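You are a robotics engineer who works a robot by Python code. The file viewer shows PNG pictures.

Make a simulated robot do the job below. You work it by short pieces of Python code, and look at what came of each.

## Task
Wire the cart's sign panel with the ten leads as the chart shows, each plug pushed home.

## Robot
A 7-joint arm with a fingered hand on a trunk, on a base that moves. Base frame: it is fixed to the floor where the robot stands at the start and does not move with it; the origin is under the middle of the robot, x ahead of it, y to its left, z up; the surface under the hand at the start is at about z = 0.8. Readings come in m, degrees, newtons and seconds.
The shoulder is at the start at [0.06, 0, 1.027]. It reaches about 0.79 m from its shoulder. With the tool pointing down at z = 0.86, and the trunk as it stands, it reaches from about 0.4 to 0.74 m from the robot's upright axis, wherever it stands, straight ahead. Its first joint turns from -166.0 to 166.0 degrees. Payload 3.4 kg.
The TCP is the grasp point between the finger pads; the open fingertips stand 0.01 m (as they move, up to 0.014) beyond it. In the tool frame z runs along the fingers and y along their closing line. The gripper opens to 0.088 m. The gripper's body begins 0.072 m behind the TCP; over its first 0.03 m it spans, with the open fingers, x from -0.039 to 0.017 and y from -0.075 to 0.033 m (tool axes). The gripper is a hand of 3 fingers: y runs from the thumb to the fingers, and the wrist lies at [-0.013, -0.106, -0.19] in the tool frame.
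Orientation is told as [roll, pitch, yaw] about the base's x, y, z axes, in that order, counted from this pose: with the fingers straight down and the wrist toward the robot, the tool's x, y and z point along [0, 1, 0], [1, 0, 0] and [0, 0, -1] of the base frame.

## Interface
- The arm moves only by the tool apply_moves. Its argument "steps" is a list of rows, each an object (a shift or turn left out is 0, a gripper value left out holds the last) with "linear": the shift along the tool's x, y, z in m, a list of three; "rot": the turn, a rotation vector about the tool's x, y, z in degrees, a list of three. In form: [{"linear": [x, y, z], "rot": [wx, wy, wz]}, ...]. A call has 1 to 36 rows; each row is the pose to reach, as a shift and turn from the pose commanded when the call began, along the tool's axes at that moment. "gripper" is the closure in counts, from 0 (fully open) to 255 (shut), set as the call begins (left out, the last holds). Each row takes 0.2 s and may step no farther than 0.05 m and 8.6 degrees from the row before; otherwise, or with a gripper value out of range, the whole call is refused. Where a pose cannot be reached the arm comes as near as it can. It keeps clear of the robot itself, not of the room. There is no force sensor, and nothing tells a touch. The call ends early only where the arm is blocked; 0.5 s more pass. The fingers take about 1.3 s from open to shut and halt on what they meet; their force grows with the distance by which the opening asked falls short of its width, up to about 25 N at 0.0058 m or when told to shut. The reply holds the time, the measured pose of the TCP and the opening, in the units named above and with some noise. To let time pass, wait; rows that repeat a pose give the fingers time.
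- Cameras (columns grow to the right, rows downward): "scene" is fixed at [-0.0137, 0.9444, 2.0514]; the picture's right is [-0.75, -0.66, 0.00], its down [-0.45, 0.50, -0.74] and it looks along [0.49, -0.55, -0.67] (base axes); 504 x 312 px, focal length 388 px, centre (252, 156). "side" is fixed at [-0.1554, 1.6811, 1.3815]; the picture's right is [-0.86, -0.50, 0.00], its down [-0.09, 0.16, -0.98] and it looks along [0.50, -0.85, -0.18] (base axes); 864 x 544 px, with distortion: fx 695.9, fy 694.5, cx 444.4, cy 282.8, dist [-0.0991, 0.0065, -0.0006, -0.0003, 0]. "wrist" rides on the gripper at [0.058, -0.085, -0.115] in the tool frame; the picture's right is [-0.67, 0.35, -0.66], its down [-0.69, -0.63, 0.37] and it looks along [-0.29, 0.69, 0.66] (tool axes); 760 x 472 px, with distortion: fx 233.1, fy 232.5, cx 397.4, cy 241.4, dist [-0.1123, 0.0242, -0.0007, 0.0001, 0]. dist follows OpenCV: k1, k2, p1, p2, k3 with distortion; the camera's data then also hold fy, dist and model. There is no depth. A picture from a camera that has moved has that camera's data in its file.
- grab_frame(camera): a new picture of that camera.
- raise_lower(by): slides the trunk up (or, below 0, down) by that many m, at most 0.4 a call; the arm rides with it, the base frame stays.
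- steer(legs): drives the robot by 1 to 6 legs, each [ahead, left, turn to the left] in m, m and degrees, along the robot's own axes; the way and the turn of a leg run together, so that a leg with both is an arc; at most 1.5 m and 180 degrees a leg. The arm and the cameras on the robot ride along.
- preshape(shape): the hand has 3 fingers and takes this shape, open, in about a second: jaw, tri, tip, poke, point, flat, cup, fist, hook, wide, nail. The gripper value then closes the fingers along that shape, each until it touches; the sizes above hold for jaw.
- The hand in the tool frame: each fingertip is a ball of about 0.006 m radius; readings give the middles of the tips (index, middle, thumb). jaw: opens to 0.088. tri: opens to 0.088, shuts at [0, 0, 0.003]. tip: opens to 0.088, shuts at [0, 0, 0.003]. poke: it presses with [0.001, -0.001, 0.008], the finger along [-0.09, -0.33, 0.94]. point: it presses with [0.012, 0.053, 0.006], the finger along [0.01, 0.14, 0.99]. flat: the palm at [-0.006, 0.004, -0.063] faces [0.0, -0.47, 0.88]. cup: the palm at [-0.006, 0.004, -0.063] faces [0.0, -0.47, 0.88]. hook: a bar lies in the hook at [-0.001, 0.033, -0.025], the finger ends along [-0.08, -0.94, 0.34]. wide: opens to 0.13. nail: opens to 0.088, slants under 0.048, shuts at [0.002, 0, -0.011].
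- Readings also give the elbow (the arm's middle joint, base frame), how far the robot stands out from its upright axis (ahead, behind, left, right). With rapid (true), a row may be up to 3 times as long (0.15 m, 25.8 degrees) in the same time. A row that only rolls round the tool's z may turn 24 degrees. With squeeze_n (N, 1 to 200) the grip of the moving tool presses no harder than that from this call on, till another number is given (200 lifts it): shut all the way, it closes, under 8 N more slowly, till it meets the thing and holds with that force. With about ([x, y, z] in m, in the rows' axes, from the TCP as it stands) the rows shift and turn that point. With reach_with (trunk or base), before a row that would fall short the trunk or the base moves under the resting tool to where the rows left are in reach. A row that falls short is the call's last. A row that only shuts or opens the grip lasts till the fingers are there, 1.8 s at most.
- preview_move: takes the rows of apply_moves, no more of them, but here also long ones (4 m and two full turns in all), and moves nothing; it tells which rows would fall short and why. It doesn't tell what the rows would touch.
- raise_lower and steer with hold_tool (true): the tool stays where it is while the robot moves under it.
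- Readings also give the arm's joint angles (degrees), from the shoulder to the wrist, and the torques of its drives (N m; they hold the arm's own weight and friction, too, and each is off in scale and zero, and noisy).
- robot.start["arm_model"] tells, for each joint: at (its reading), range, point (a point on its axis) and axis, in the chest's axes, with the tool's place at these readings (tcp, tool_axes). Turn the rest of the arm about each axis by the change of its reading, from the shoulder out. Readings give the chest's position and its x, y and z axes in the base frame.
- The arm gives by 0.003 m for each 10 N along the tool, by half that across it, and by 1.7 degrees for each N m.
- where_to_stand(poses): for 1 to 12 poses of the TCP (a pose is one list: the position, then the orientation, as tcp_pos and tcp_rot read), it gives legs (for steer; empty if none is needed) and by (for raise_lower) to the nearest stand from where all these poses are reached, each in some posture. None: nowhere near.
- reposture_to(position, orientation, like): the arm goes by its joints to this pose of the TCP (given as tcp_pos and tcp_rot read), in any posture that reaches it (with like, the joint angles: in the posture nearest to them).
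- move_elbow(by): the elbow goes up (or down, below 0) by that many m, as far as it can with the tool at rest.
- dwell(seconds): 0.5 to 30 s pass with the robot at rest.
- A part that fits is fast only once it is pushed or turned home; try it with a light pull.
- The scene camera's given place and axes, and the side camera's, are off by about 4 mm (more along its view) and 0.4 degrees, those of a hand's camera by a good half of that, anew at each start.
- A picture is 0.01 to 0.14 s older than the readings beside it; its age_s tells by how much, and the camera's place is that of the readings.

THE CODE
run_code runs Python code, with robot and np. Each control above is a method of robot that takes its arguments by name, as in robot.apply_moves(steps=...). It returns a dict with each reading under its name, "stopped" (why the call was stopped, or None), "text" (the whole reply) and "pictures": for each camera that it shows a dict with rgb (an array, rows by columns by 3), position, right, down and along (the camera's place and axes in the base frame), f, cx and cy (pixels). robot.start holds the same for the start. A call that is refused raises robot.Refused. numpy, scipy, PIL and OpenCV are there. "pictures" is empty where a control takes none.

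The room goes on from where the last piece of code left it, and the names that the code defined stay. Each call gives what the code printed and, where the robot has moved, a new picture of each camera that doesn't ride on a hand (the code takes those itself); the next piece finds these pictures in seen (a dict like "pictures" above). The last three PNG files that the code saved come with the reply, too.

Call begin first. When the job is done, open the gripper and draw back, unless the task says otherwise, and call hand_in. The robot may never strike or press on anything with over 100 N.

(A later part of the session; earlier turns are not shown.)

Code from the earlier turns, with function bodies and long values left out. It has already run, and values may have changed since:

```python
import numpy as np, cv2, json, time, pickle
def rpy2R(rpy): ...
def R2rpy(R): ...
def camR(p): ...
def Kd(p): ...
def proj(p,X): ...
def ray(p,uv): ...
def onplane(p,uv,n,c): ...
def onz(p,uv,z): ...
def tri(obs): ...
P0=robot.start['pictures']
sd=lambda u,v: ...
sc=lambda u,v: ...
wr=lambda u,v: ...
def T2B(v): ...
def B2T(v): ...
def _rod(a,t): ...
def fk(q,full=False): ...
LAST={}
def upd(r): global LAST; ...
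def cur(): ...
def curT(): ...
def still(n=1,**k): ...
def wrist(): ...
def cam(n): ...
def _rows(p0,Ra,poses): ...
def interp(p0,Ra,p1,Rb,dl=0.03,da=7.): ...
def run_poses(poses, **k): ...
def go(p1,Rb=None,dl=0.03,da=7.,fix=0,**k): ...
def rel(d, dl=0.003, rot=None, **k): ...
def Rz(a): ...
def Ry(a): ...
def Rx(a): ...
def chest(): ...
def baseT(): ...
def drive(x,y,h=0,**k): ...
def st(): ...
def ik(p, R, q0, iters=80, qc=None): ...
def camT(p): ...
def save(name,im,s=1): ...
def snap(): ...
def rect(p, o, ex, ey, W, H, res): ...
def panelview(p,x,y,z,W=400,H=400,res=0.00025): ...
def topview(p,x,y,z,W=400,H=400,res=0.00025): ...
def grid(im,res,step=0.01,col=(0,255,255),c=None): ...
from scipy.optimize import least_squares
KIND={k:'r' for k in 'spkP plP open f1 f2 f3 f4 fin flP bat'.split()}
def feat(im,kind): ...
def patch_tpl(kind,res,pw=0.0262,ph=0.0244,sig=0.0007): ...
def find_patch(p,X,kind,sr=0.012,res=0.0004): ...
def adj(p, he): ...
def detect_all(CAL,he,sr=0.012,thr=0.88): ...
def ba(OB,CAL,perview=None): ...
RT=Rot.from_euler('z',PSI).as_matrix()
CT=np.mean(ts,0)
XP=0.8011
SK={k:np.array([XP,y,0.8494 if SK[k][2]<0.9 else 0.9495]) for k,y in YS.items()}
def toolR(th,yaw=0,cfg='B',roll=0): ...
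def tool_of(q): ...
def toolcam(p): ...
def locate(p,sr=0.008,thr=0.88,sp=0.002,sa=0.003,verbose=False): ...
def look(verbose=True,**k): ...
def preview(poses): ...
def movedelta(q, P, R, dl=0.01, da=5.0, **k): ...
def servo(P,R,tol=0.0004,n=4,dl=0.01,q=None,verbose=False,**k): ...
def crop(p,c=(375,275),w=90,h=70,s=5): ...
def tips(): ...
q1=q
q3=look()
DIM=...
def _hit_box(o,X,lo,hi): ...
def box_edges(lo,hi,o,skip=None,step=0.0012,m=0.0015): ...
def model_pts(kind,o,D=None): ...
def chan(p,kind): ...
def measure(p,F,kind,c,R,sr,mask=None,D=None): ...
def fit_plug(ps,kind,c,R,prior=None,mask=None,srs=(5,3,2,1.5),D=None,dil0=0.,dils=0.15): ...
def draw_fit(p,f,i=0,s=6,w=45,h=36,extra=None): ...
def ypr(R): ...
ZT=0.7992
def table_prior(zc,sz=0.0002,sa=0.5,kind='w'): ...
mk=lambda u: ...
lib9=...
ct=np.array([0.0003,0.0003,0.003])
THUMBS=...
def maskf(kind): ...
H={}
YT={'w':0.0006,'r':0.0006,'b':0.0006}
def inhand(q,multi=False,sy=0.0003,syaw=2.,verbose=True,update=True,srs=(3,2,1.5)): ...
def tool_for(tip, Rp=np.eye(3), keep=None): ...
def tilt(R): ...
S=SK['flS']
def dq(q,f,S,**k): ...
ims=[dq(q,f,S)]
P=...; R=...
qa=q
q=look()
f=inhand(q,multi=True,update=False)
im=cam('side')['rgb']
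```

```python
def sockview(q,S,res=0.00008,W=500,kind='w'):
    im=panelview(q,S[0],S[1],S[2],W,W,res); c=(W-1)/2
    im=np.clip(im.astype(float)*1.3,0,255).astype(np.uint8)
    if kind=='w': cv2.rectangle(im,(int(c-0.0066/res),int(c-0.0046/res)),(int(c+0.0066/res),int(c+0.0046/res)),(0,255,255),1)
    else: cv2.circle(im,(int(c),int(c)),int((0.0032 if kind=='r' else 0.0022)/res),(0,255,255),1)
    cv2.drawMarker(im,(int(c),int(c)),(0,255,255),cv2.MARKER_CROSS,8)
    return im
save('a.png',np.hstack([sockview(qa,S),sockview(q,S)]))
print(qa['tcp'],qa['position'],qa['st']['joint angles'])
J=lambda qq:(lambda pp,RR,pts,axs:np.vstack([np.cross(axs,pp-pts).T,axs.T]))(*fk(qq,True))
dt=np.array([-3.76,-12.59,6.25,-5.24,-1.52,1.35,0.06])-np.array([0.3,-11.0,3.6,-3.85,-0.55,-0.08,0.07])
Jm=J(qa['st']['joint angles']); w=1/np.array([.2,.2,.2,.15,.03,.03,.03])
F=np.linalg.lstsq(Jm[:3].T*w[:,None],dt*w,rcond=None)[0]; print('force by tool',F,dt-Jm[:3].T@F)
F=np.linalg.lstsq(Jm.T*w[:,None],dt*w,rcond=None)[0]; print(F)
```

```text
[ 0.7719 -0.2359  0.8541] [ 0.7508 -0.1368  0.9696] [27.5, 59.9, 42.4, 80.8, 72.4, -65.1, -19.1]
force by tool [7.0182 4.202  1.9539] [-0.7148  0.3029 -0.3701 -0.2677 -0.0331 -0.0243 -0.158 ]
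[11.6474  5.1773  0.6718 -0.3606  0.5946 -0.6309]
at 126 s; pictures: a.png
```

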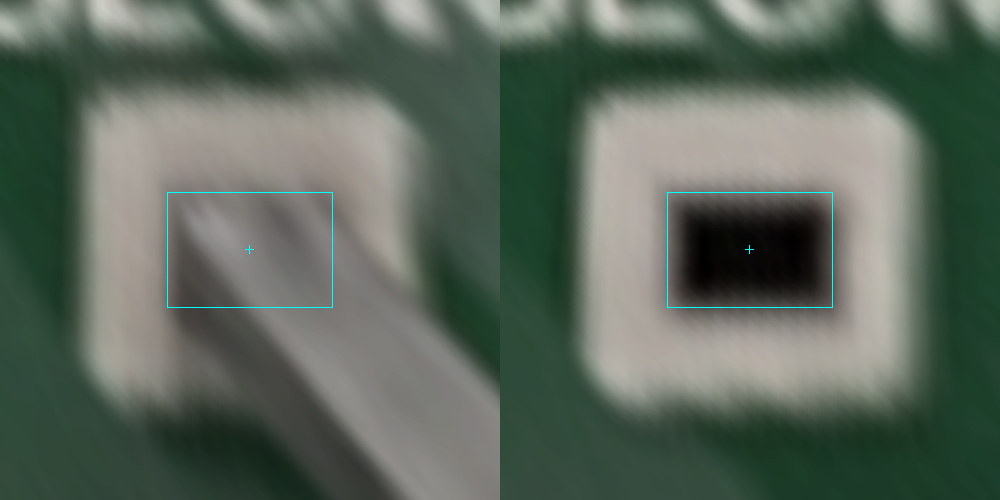

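```python
f=inhand(q,multi=True)
P,R=tool_for([0.745,-0.30,0.84]); movedelta(q,P,R); q=look(); f=inhand(q,multi=True)
P,R=tool_for([0.745,-0.30,ZT+0.0065]); q=servo(P,R,q=q,dl=0.005,n=3); f=inhand(q,multi=True); ims=[draw_fit(f['p'],f)]
still(2,gripper=160); q=look(); print(tips())
f=fit_plug(q,'w',f['cw'],f['Rw'],prior=table_prior(ZT+0.006,0.001,3),dils=0.1); print(f['c'],ypr(f['R']),f['n'],f['inl']); ims.append(draw_fit(q,f))
save('a.png',np.hstack(ims))
```

```text
plug tip [ 0.7954 -0.2371  0.8467] ypr [-0.8 -1.6  2.5] grip [-0.6  0.7  8.5] n 55 45 rms 0.29 dil -0.05
loc ['flS', 'flF', 'bat', 'faI', 'rL', 'rI'] rms 0.02 dP [ 0.7 -0.1 -0.6] dR [-0.02  0.16  0.07]
 plug tip [ 0.7389 -0.2992  0.8388] ypr [-0.   1.2 -3.5] grip [-5.2  0.5  5.7] n 58 55 rms 0.18 dil -0.03
 plug tip [ 0.745  -0.3008  0.8047] ypr [-0.4  1.4 -0.7] grip [-5.1  0.4  5.8] n 57 52 rms 0.19 dil 0.03
loc ['flS', 'flF', 'bat', 'rI'] rms 0.03 dP [ 0.3  0.7 -0.3] dR [ 0.06  0.06 -0.04]
[[ 0.0001  0.0219  0.0022]
 [-0.0071 -0.0044 -0.0402]
 [-0.0002 -0.0232  0.0031]]
[ 0.7332 -0.303   0.8048] [-9.6 -0.1  1.9] 108 99
at 135 s; pictures: scene, side, a.png
```

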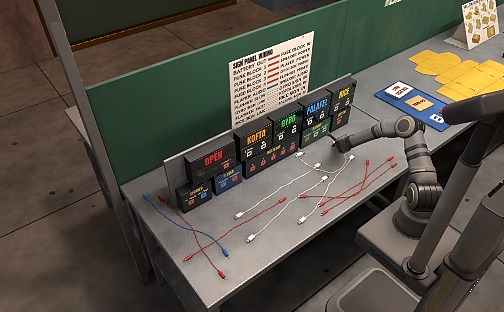

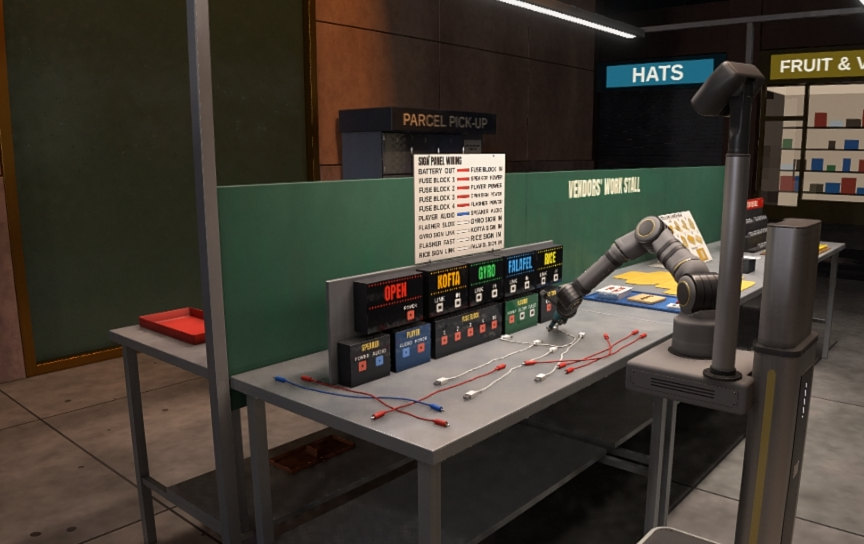

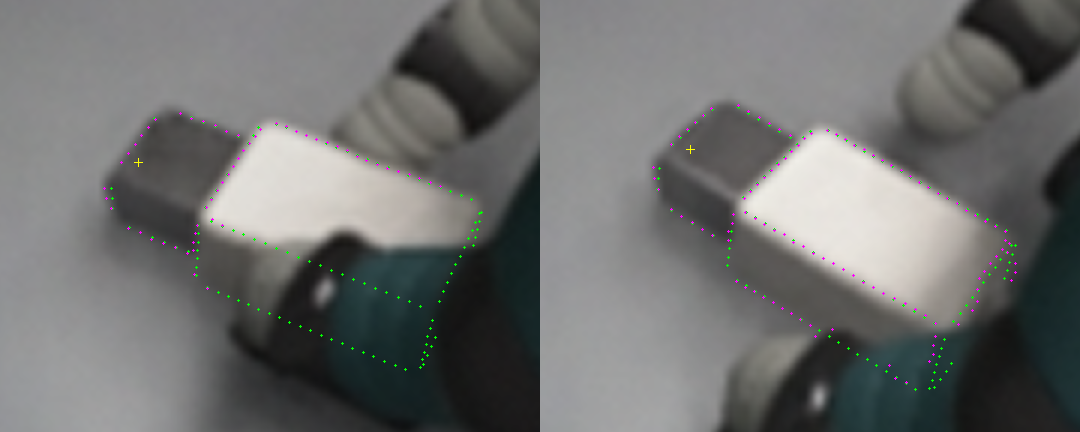

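```python
def grasp_pose(f,g,th,dz=0.0003):
    yaw=np.degrees(np.arctan2(f['R'][1,0],f['R'][0,0])); R=toolR(th,yaw)
    G=f['c']-f['R'][:,0]*g; G[2]=max(G[2],ZT+0.006)+dz
    return G-R@ct,R
P,R=grasp_pose(f,0.016,47)
q=servo(P+[0,0,0.004],R,q=q,n=2,dl=0.004)
f=fit_plug(q,'w',f['c'],f['R'],prior=table_prior(ZT+0.006,0.0005,2),dils=0.1); print(f['c'],ypr(f['R']),f['n'],f['inl'])
P,R=grasp_pose(f,0.016,47)
q=servo(P,R,q=q,n=4,dl=0.002,verbose=True); print(tips()[[0,2]].ravel(),LAST['joint torques']); ims=[draw_fit(q,f)]
still(1,gripper=255,squeeze_n=15); q=look()
H.update(kind='w',g=0.016,c=q['R'].T@(f['c']-q['tcp']),R=q['R'].T@f['R'])
f=inhand(q); ims.append(draw_fit(f['p'],f))
rel([0,0,0.03],0.005)
for sq in [15,15,25,25,25]:
    still(5,squeeze_n=sq,gripper=255); q=look(False); print(sq,LAST['gripper_width'],tips()[[0,2]].ravel(),end=''); f=inhand(q)
ims.append(draw_fit(f['p'],f))
save('a.png',np.hstack(ims))
```

```text
[ 0.7326 -0.3026  0.8055] [-10.1   0.6   2.5] 109 92
  servo [-0.48  0.94 -3.62] 0.29 5
  servo [-0.35 -0.34 -1.82] 0.4 4
  servo [-0.75 -1.66 -2.1 ] 0.29 4
  servo [-0.22  0.38 -1.86] 0.21 4
[-0.0006  0.0223  0.0021  0.0011 -0.0219  0.0028] [1.02, -2.08, 0.18, 1.47, 1.74, 0.96, -0.39]
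loc ['flS', 'flF', 'bat', 'rI'] rms 0.05 dP [-0.5 -1.4  0.7] dR [-0.11  0.11 -0.04]
 plug tip [ 0.744  -0.3035  0.8077] ypr [-3.4  3.2  4.1] grip [4.1 0.7 1.6] n 55 36 rms 0.39 dil -0.03
15 0.0116 [ 0.001   0.0142  0.0043  0.0006 -0.0104  0.0021] plug tip [ 0.7455 -0.3077  0.8326] ypr [-11.1  -4.5   6.7] grip [2.3 0.7 4.5] n 47 40 rms 0.28 dil -0.06
15 0.0117 [ 0.001   0.0142  0.0043  0.0004 -0.0113  0.0028] plug tip [ 0.7459 -0.3085  0.8284] ypr [-12.7   3.4  12.2] grip [2.4 0.7 5. ] n 41 37 rms 0.25 dil -0.06
25 0.0105 [-0.0001  0.0141  0.0036  0.0002 -0.0102  0.002 ] plug tip [ 0.7464 -0.3088  0.8289] ypr [-12.9   2.9   5.1] grip [3.  0.8 5.2] n 49 38 rms 0.34 dil -0.09
25 0.0105 [-0.0001  0.0141  0.0036  0.0002 -0.0102  0.002 ] plug tip [ 0.746  -0.3073  0.8309] ypr [-10.1  -1.    5.4] grip [2.5 0.7 4.6] n 43 33 rms 0.35 dil -0.06
25 0.0105 [-0.0001  0.0141  0.0036  0.0002 -0.0102  0.002 ] plug tip [ 0.7455 -0.3074  0.8305] ypr [-10.7  -0.1   5.4] grip [2.2 0.7 4.3] n 44 34 rms 0.34 dil -0.03
at 154 s; pictures: scene, side, a.png
```

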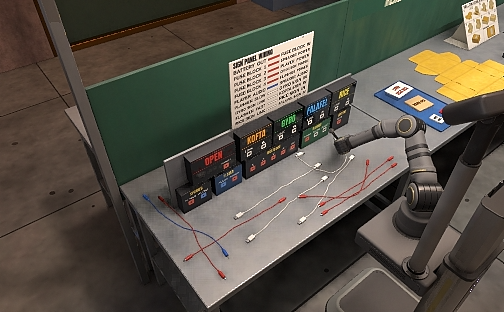

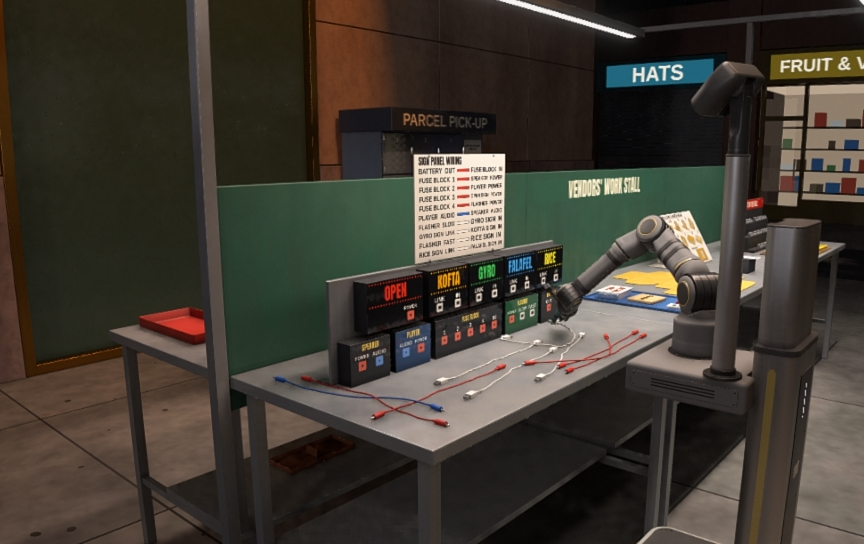

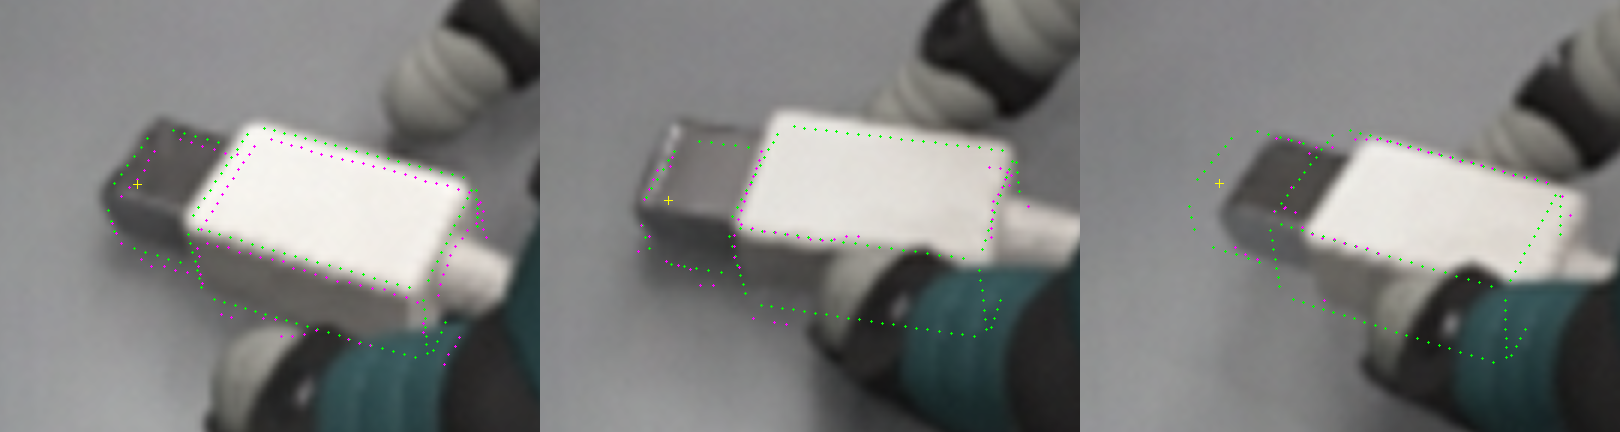

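```python
lib9b=r'''
def score_fit(f): return f['inl']
def inhand(q,multi=False,sy=0.0004,syaw=3.,verbose=True,update=True,srs=(3,2,1.5),yt=None):
    k=H['kind']; p=toolcam(q); g=H['g']
    if yt is None: yt=H.get('yt',YT[k])
    def pr(c,R):
        r=[((c-R[:,0]*g)[1]-yt)/sy,np.degrees(R[1,0])/syaw]
        if k=='w': r.append(np.degrees(R[1,2])/4.)
        return r
    best=None
    starts=[(0,0,0)]
    if multi: starts+=[(a,dx,dz) for a in (0,-12,12) for dx,dz in((0,0),(-3,0),(3,0),(0,2.5),(0,-2.5)) if (a,dx,dz)!=(0,0,0)]
    for a,dx,dz in starts:
        R=Ry(a)@H['R']; c=H['c']-H['R'][:,0]*g+R[:,0]*g+H['R']@np.array([dx,0,dz])*1e-3
        f=fit_plug(p,k,c,R,prior=pr,mask=maskf(k),dils=0.1,srs=(4,2.5,1.5) if multi else srs)
        if best is None or f['inl']>best['inl']: best=f
    f=best
    if not multi and f['inl']<H.get('minl',55):
        return inhand(q,True,sy,syaw,verbose,update,srs,yt)
    if update and f['inl']>20: H['c'],H['R']=f['c'],f['R']
    f['cw']=q['tcp']+q['R']@f['c']; f['Rw']=q['R']@f['R']; f['tip']=f['cw']+f['Rw'][:,0]*DIM[k]['tl']; f['p']=p
    if verbose: print(' plug tip',f['tip'],'ypr',ypr(f['Rw']),'grip',((f['c']-f['R'][:,0]*g)*1000).round(1),'n',f['n'],f['inl'],'rms %.2f dil %.2f'%(f['rms'],f['dil']))
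    return f
def draw_tips(q,c=(375,275),w=50,h=42,s=6):
    im=crop(q,c,w,h,s); p=toolcam(q)
    for t in np.array(q['st']['fingertips']):
        u=proj(p,t); r=0.006*233/np.linalg.norm(t-CT)
        cv2.circle(im,tuple(int(v) for v in (u-[c[0]-w,c[1]-h]+.5)*s),int(r*s),(255,255,0),1)
    return im
'''
open('lib9.py','a').write(lib9b); exec(lib9b)
t=time.time(); f=inhand(q,multi=True,sy=0.003); print(time.time()-t)
save('a.png',np.hstack([draw_fit(f['p'],f,w=45,h=42),draw_tips(q),draw_tips(q1)]))
```

```text
plug tip [ 0.7428 -0.3097  0.8267] ypr [-10.9   0.9   3.6] grip [-1.8  3.3  4.9] n 64 64 rms 0.13 dil 0.01
3.3659543991088867
at 154 s; pictures: a.png
```

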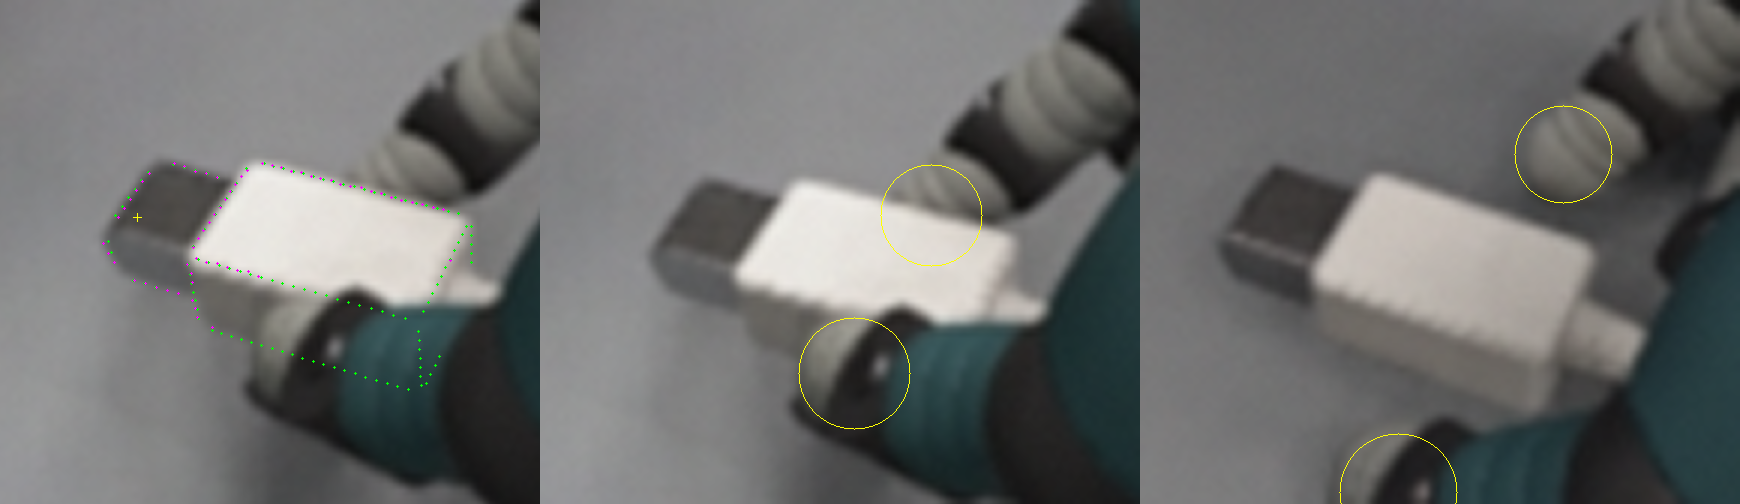

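```python
lib10=r'''
def jac(qq):
    pp,RR,pts,axs=fk(qq,True); return np.vstack([np.cross(axs,pp-pts).T,axs.T])
def force(t0):
    dt=np.array(LAST['joint torques'])-t0; w=1/np.array([.3,.4,.3,.25,.08,.08,.08])
    F=np.linalg.lstsq(jac(LAST['joint angles'])[:3].T*w[:,None],dt*w,rcond=None)[0]
    return RT.T@chest()[1]@F
def dq(q,f,S,**k):
    g=dict(f); g['c']=f['cw']; g['R']=f['Rw']; return draw_fit(q,g,extra=[S],**k)
def sockview(q,S,res=0.0001,W=400,kind='w'):
    im=panelview(q,S[0],S[1],S[2],W,W,res); c=(W-1)/2
    im=np.clip(im.astype(float)*1.3,0,255).astype(np.uint8)
    if kind=='w': cv2.rectangle(im,(int(c-0.0066/res),int(c-0.0046/res)),(int(c+0.0066/res),int(c+0.0046/res)),(0,255,255),1)
    else: cv2.circle(im,(int(c),int(c)),int((0.0032 if kind=='r' else 0.0022)/res),(0,255,255),1)
    cv2.drawMarker(im,(int(c),int(c)),(0,255,255),cv2.MARKER_CROSS,8)
    return im
'''
open('lib10.py','w').write(lib10); exec(lib10)
H['yt']=0.0028
P,R=tool_for(S-[0.03,0,0]); q=servo(P,R,q=q,n=2,tol=0.001); f=inhand(q,sy=0.001); print(tips()[[0,2]].ravel(),tilt(q['R']))
P,R=tool_for(S-[0.004,0,0]); q=servo(P,R,q=q,dl=0.005,n=4); f=inhand(q,sy=0.001,update=False); print(tips()[[0,2]].ravel())
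t0=np.array(LAST['joint torques']); ims=[]; 
for i in range(6):
    rel([0.0015,0,0],0.001); q=look(False); Pt=q['tcp']+q['R']@(H['c']+H['R'][:,0]*0.012)
    print(i,'rigid tip',((Pt-S)*1000).round(1),'F',force(t0).round(1),tips()[[0,2]].ravel()); f=inhand(q,sy=0.001,update=False); ims.append(crop(q,(360,270),48,36,6))
    if force(t0)[0]>9: break
save('a.png',np.vstack([np.hstack((ims+ims*6)[:3]),np.hstack((ims+ims*6)[3:6])]))
```

```text
plug tip [ 0.7707 -0.237   0.8486] ypr [-0.4  1.1 -1.1] grip [-1.7  3.4  5.1] n 63 60 rms 0.19 dil 0.01
[-0.0001  0.0141  0.0036  0.0002 -0.0102  0.002 ] 47.30172534209924
 plug tip [ 0.7974 -0.235   0.852 ] ypr [ 2.  -2.9  2.1] grip [-0.3  2.9  3.8] n 67 64 rms 0.22 dil 0.04
[ 0.0009  0.0145  0.0044  0.0008 -0.0098  0.0023]
0 rigid tip [-2.8 -0.4 -0.5] F [-0.3  0.1  0.2] [ 0.0009  0.0145  0.0044  0.0008 -0.0098  0.0023]
 plug tip [ 0.7981 -0.2349  0.8524] ypr [ 2.2 -3.   2.1] grip [-0.3  2.8  3.7] n 66 58 rms 0.23 dil 0.06
1 rigid tip [-1.3  0.1 -0.9] F [ 0.2 -0.1 -0.3] [ 0.0009  0.0145  0.0044  0.0008 -0.0098  0.0023]
 plug tip [ 0.7993 -0.2338  0.853 ] ypr [ 2.6 -3.7  3. ] grip [-0.1  2.4  3. ] n 67 63 rms 0.20 dil 0.02
2 rigid tip [ 0.1 -0.6 -0.6] F [ 0.5 -0.3  0.2] [ 0.0009  0.0145  0.0044  0.0008 -0.0098  0.0023]
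 plug tip [ 0.8011 -0.2356  0.8499] ypr [1.2 1.7 1.7] grip [-0.3  2.8  3.7] n 68 62 rms 0.21 dil 0.03
3 rigid tip [ 1.3 -0.8 -0.2] F [ 3.3 -0.8 -0.7] [ 0.0009  0.0145  0.0044  0.0008 -0.0098  0.0023]
 plug tip [ 0.802  -0.2363  0.849 ] ypr [0.3 4.3 2. ] grip [-0.6  2.8  3.6] n 67 57 rms 0.26 dil 0.11
4 rigid tip [ 3.1 -0.3  0. ] F [ 2.6  0.2 -0.2] [-0.0007  0.0135  0.0044  0.0009 -0.0088  0.0008]
 plug tip [ 0.8023 -0.2339  0.8523] ypr [ 2.3 -0.   2.9] grip [-0.8  1.9  1.7] n 61 56 rms 0.21 dil -0.01
5 rigid tip [ 3.5 -0.6 -0.2] F [2.4 0.6 0.1] [-0.0007  0.0135  0.0044  0.0005 -0.0093  0.0009]
 plug tip [ 0.8022 -0.2336  0.8525] ypr [2.9 0.5 3.6] grip [-0.6  1.7  0.9] n 58 54 rms 0.20 dil 0.02
at 170 s; pictures: scene, side, a.png
```

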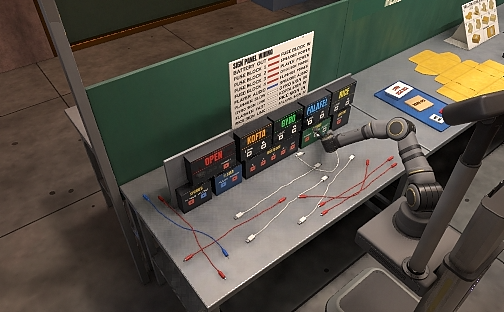

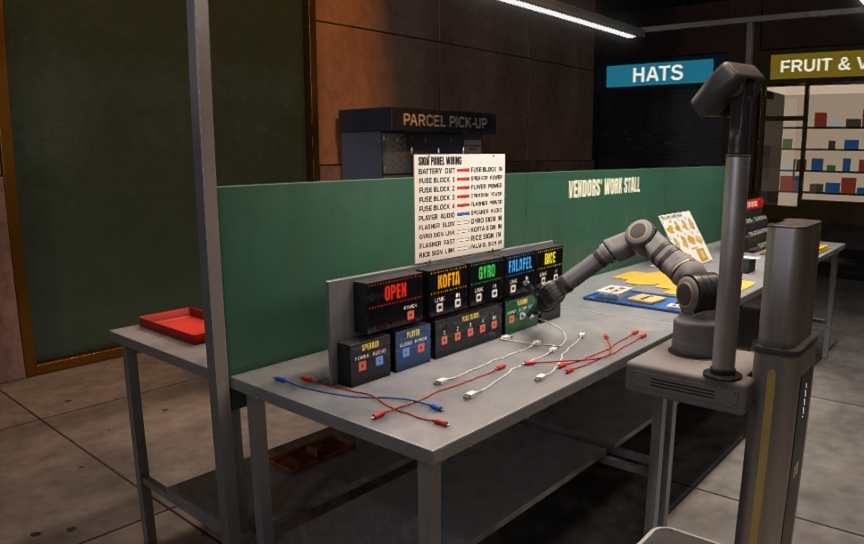

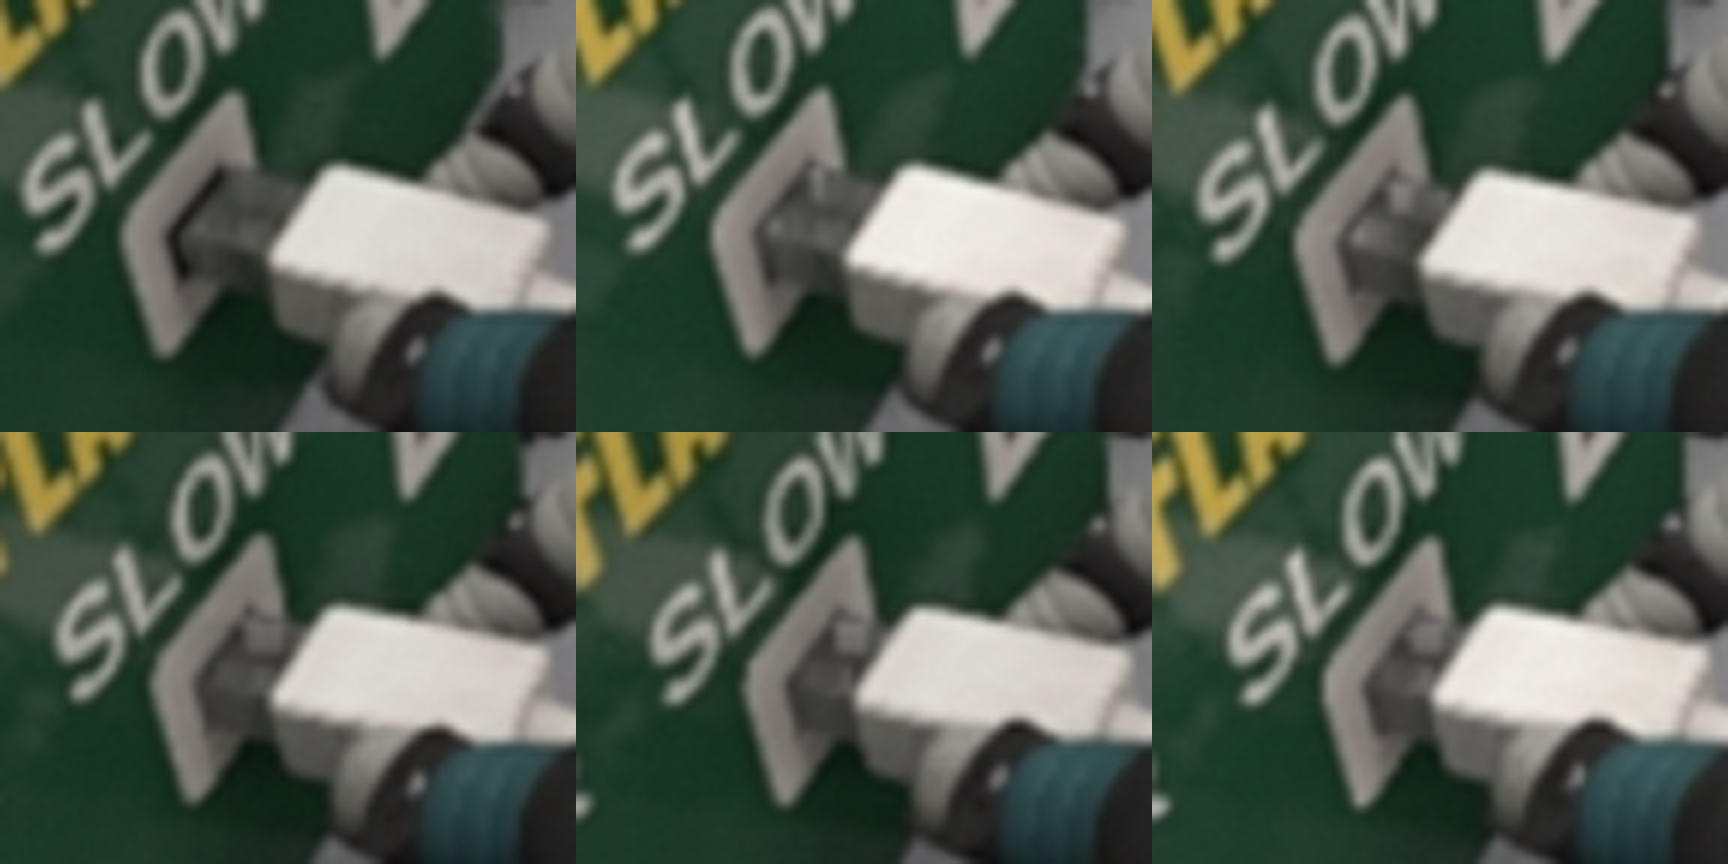

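```python
ims=[]
for i in range(6):
    rel([0.002,0,0],0.001); q=look(False); Pt=q['tcp']+q['R']@(H['c']+H['R'][:,0]*0.012)
    print(i,'rigid tip',((Pt-S)*1000).round(1),'F',force(t0).round(1),tips()[[0,2]].ravel()); ims.append(crop(q,(360,270),48,36,6))
    if force(t0)[0]>14: break
save('a.png',np.vstack([np.hstack((ims+ims*6)[:3]),np.hstack((ims+ims*6)[3:6])]))
```

```text
0 rigid tip [ 4.4 -0.7  0.1] F [ 5.  -0.1 -0.5] [-0.0007  0.0135  0.0044 -0.0001 -0.009   0.0009]
1 rigid tip [ 6.5 -0.7  0.4] F [ 5.4  0.5 -0.3] [-0.0007  0.0135  0.0044 -0.0001 -0.009   0.0009]
2 rigid tip [ 8.2 -1.4 -0.2] F [ 6.6  0.4 -0.3] [-0.0007  0.0135  0.0044 -0.0012 -0.0077  0.0013]
3 rigid tip [ 9.  -1.3  0. ] F [7.8 1.6 0. ] [-0.0007  0.0135  0.0044 -0.0012 -0.0077  0.0013]
4 rigid tip [10.3 -1.3 -0.2] F [11.8  1.1 -0.5] [-0.0007  0.0135  0.0044 -0.0012 -0.0077  0.0013]
5 rigid tip [12.  -1.1 -0.6] F [10.1  0.3 -0.2] [-0.0007  0.0135  0.0044 -0.001  -0.0096  0.0005]
at 177 s; pictures: scene, side, a.png
```

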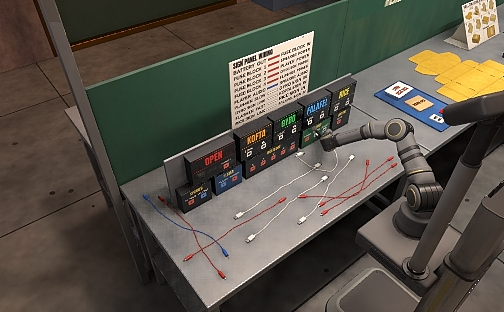

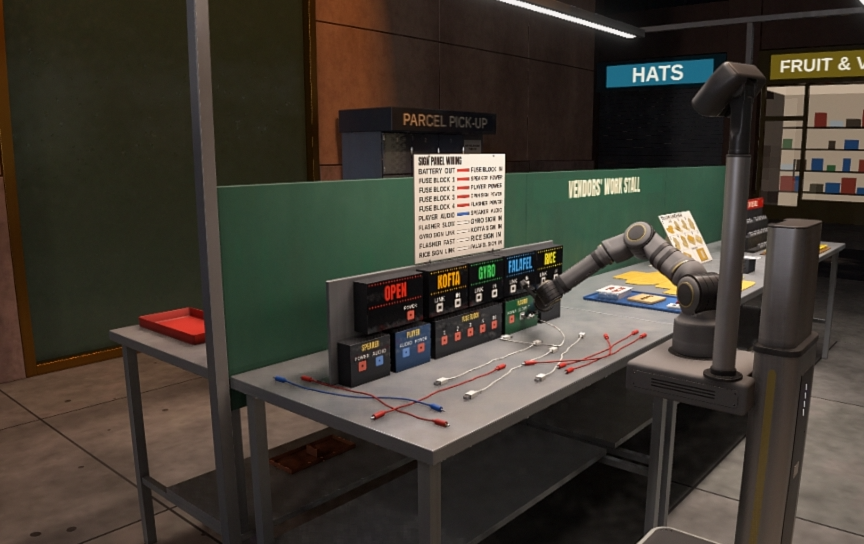

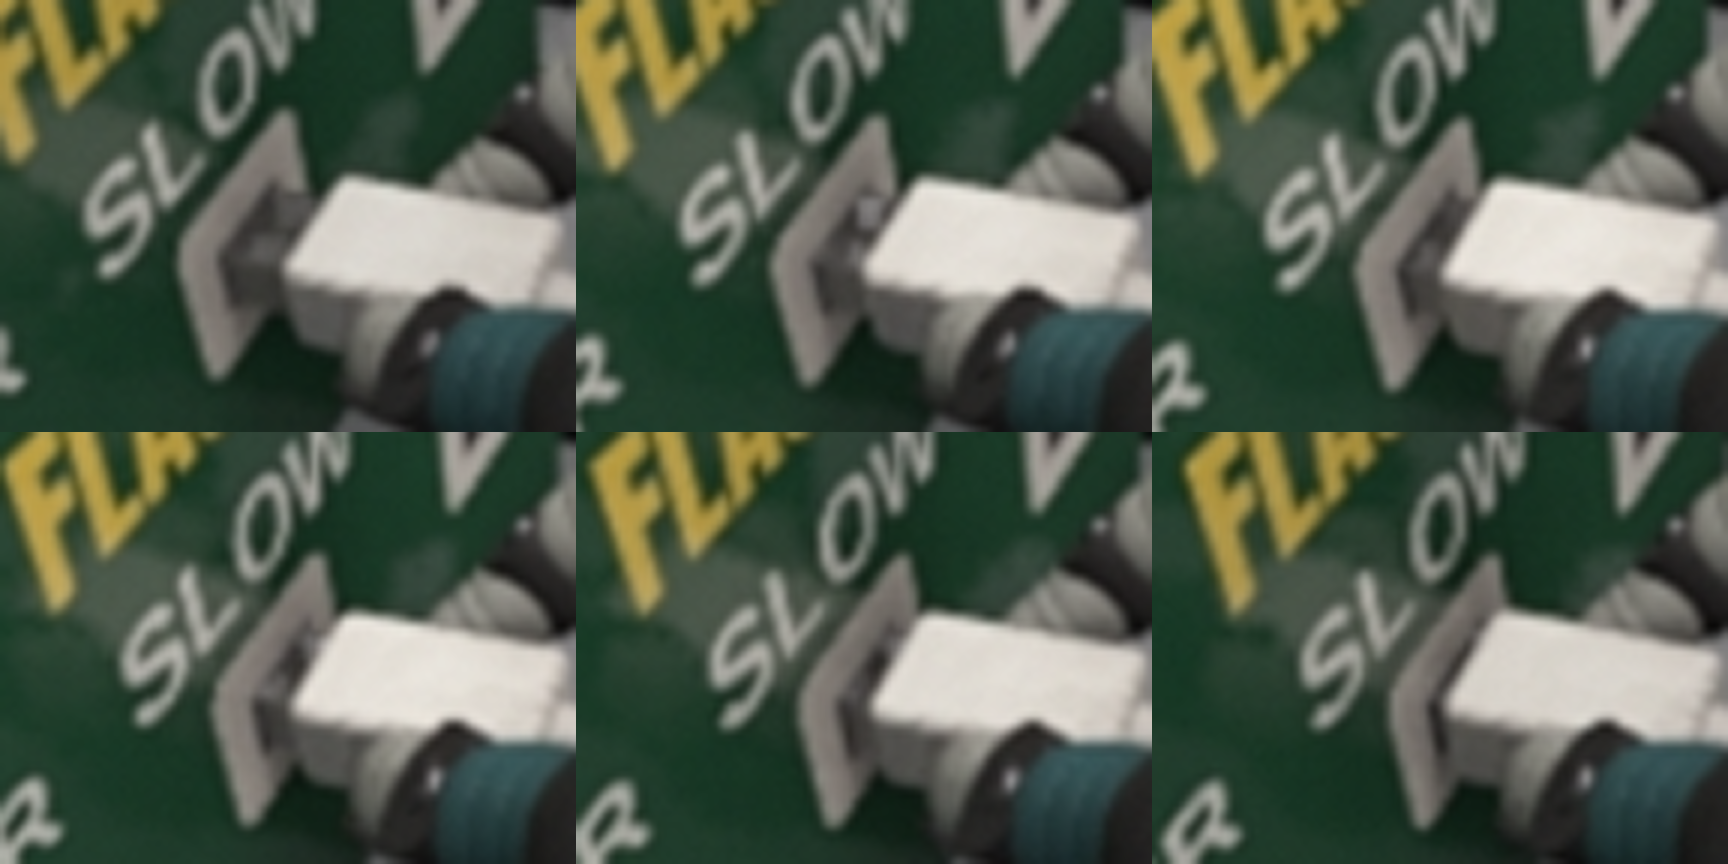

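```python
src=open('lib8.py').read()
src=src.replace("        if mask is not None and mask(u[i]): continue\n","        if mask is not None and mask(u[i]): continue\n        if e[5]=='tongue' and (c+R@e[0])[0]>XP-0.003 and 'st' in p and abs(c[0]-XP)<0.05: continue\n")
open('lib8.py','w').write(src); exec(src)
lib10b=r'''
def gapfit(q,S,kind,guess=0.002,held=True,multi=True):
    def pr(c,R):
        r=[(c[1]-S[1])/0.0003,(c[2]-S[2])/0.0003,np.degrees(R[1,0])/2,np.degrees(R[2,0])/2]
        if kind=='w': r.append(np.degrees(R[2,1])/2)
        return r
    best=None
    for d in ([0,0.002,-0.002,0.004] if multi else [0]):
        f=fit_plug(q,kind,S-[guess+d,0,0],np.eye(3),prior=pr,mask=maskf(kind) if held else None,dils=0.1,srs=(3,2,1.5))
        if best is None or f['inl']>best['inl']: best=f
    best['gap']=XP-best['c'][0]
    return best
'''
open('lib10.py','a').write(lib10b); exec(lib10b)
f=gapfit(q,S,'w'); print('gap',f['gap'],(f['c']-S)*1000,ypr(f['R']),f['n'],f['inl']); ims=[draw_fit(q,f)]
for i in range(4):
    rel([0.0015,0,0],0.001); q=look(False); Pt=q['tcp']+q['R']@(H['c']+H['R'][:,0]*0.012); f=gapfit(q,S,'w',0.001)
    print(i,'rigid tip',((Pt-S)*1000).round(1),'F',force(t0).round(1),'gap %.2f'%(f['gap']*1000),ypr(f['R']),f['n'],f['inl']); ims.append(draw_fit(q,f))
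    if force(t0)[0]>17: break
save('a.png',np.hstack([ims[0],ims[len(ims)//2],ims[-1]]))
```

```text
gap 0.0024993620943352113 [-2.4994 -0.28    0.2711] [3.  0.5 1.3] 39 35
0 rigid tip [13.4 -0.8 -0.3] F [11.3  0.   0.7] gap 0.98 [2.7 0.9 1.4] 39 37
1 rigid tip [13.7 -0.6 -0.5] F [13.7  0.2  0.8] gap 0.77 [2.1 0.7 2.3] 38 33
2 rigid tip [14.2 -0.5 -0.3] F [15.7 -0.3  2.6] gap 0.70 [1.8 0.4 2.1] 35 33
3 rigid tip [15.8 -0.7  0. ] F [17.1 -0.2  0.6] gap 0.62 [ 2.1 -1.   1.3] 33 31
at 181 s; pictures: scene, side, a.png
```

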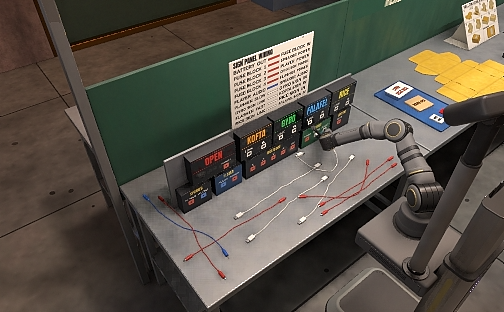

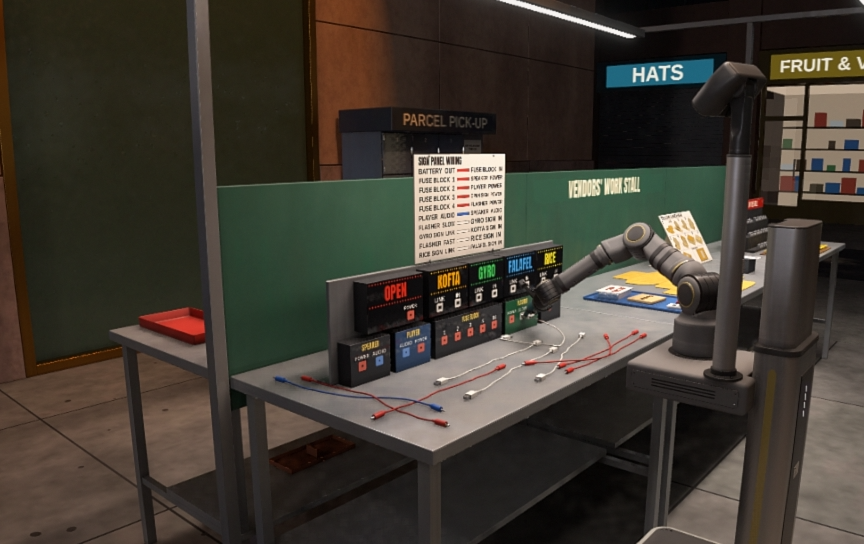

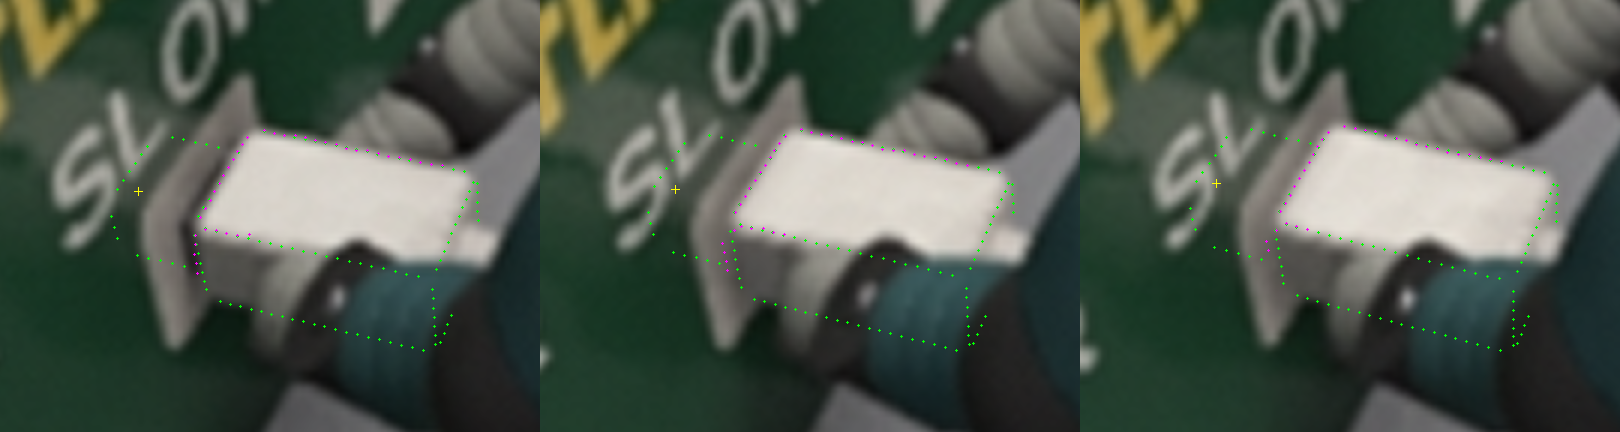

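```python
for d in [-0.004,-0.003,-0.002,-0.0015,-0.0015]:
    rel([d,0,0],0.001); q=look(False); f=gapfit(q,S,'w',0.001,multi=False); F=force(t0)
    print(d,'F',F.round(1),'gap %.2f'%(f['gap']*1000),ypr(f['R']),f['n'],f['inl'],q['tcp'])
    if F[0]<-3: break
still(1,gripper=165); 
rel([-0.025,0,0.02],0.005); q=look(); f=gapfit(q,S,'w',0.001,held=False); print('gap %.2f'%(f['gap']*1000),ypr(f['R']),f['n'],f['inl'])
ims=[draw_fit(q,f),draw_fit(q,f,i=None)]
save('a.png',np.hstack([draw_fit(q,f),crop(q,tuple(proj(q,S).astype(int)),45,36,6)]))
```

```text
-0.004 F [9.  0.7 0.4] gap 0.63 [ 1.8 -1.1  0.2] 33 33 [ 0.7853 -0.2332  0.8538]
-0.003 F [ 4.4  0.4 -0.4] gap 0.69 [ 1.4 -0.7  0.5] 34 34 [ 0.7847 -0.2333  0.8535]
-0.002 F [ 1.9  0.3 -0.2] gap 0.49 [ 0.3 -1.4  0.9] 41 39 [ 0.7834 -0.2331  0.8532]
-0.0015 F [-0.9  1.5  0.8] gap 0.68 [ 1.6 -1.4  0.4] 44 39 [ 0.7824 -0.2337  0.8524]
-0.0015 F [-4.7  1.6 -0. ] gap 0.67 [ 0.5 -1.7  0.6] 38 36 [ 0.7828 -0.2331  0.853 ]
loc ['flP', 'flF', 'faL', 'faI', 'rL', 'rI'] rms 0.02 dP [-0.7  0.2  0. ] dR [-0.06  0.16 -0.05]
gap 0.84 [-0.8  0.3  1.5] 95 85
at 192 s; pictures: scene, side, a.png
```

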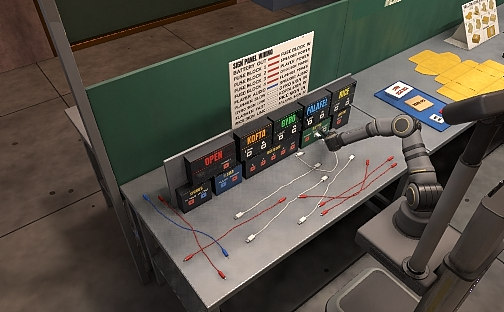

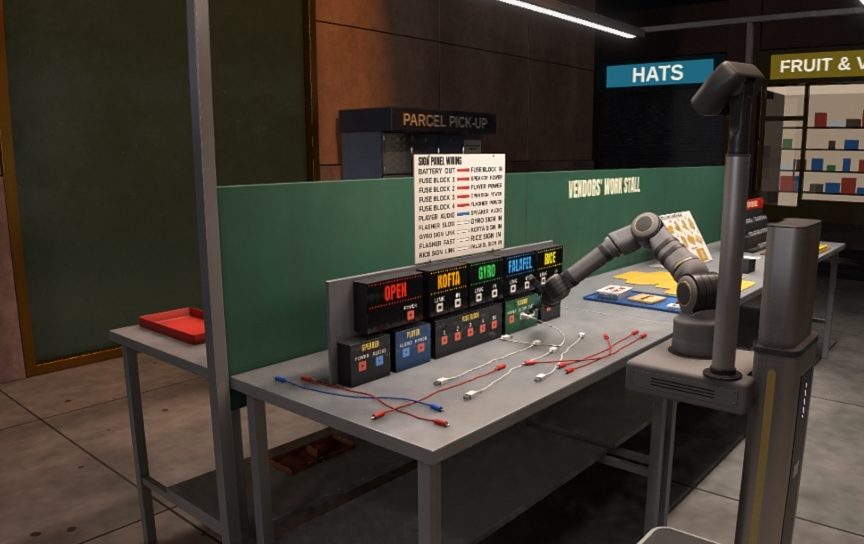

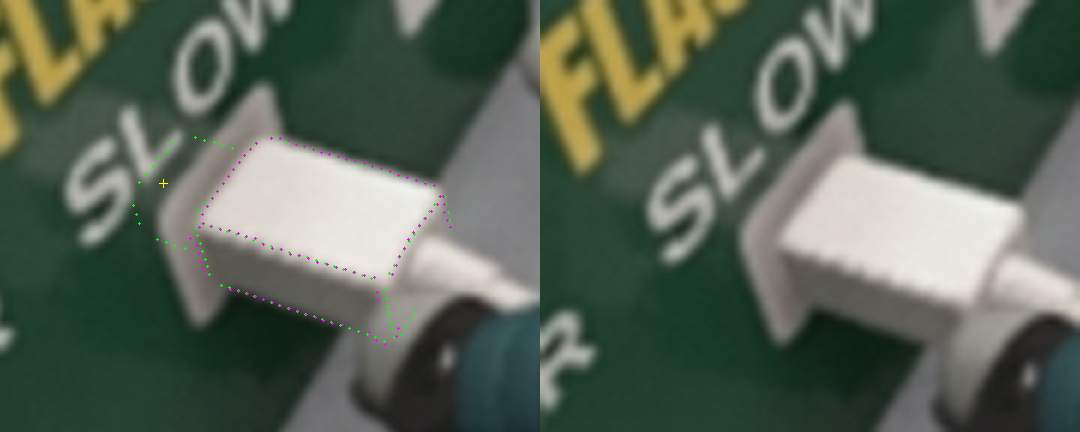

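```python
DONE={'flS':'w'}
def fitcam(p):
    q=p
    for it in range(2):
        ob=[(k,find_patch(q,SK[k],KIND[k],0.014)) for k in SK]; ob=[(k,f) for k,f in ob if f and f[1]>0.6]
        Xs=np.array([SK[k] for k,f in ob]); U=np.array([f[0] for k,f in ob])
        s=least_squares(lambda x:np.r_[((proj(adj(p,x),Xs)-U)/0.3).ravel(),x[:3]/0.005,x[3:]/0.007],np.zeros(6),x_scale=0.001,loss='soft_l1'); q=adj(p,s.x)
    print(len(ob),s.fun[:-6].std()*0.3,s.x); return s.x
FX={n:fitcam(camT(P0[n])) for n in('scene','side')}
def fixed(n): return adj(camT(cam(n)),FX[n])
def tablemap(p,x=0.66,y=0.03,W=1300,H=620,res=0.001,z=0.805):
    im=grid(topview(p,x,y,z,W,H,res),res,0.05)
    for yy in np.arange(-0.7,0.8,0.1):
        u=int((W-1)/2-(yy-y)/res); cv2.putText(im,'%.1f'%yy,(u-12,H-4),0,0.45,(255,255,0),1); cv2.line(im,(u,H-26),(u,H-17),(255,255,0),1)
    for xx in np.arange(0.4,1.1,0.1):
        v=int((H-1)/2-(xx-x)/res); cv2.putText(im,'%.1f'%xx,(12,v+4),0,0.45,(255,255,0),1); cv2.line(im,(0,v),(9,v),(255,255,0),1)
    return im
go([0.66,-0.15,0.98],toolR(35,45)); q=look()
go([0.62,-0.2,1.02],toolR(10,60)); q2=look()
save('a.png',tablemap(fixed('scene'),x=0.65,y=0.05,H=560))
save('b.png',tablemap(q2,x=0.6,y=-0.1,W=900,H=500))
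```

```text
22 0.07860057740468825 [-0.0024  0.0006 -0.0039  0.0002 -0.0023 -0.0012]
22 0.04971228956959076 [-0.0026  0.0006 -0.0016 -0.0029  0.0022  0.0024]
loc ['f2', 'f3', 'f4', 'fin', 'flP', 'gL', 'gI', 'faL', 'faI', 'rL', 'rI'] rms 0.02 dP [-1.   0.1 -0.4] dR [-0.03  0.02  0.02]
loc ['f2', 'f3', 'f4', 'fin', 'flP', 'flF', 'gL', 'gI', 'faL', 'faI', 'rL'] rms 0.08 dP [-0.6  0.8  0.3] dR [ 0.07 -0.06  0.1 ]
at 196 s; pictures: scene, side, a.png, b.png
```

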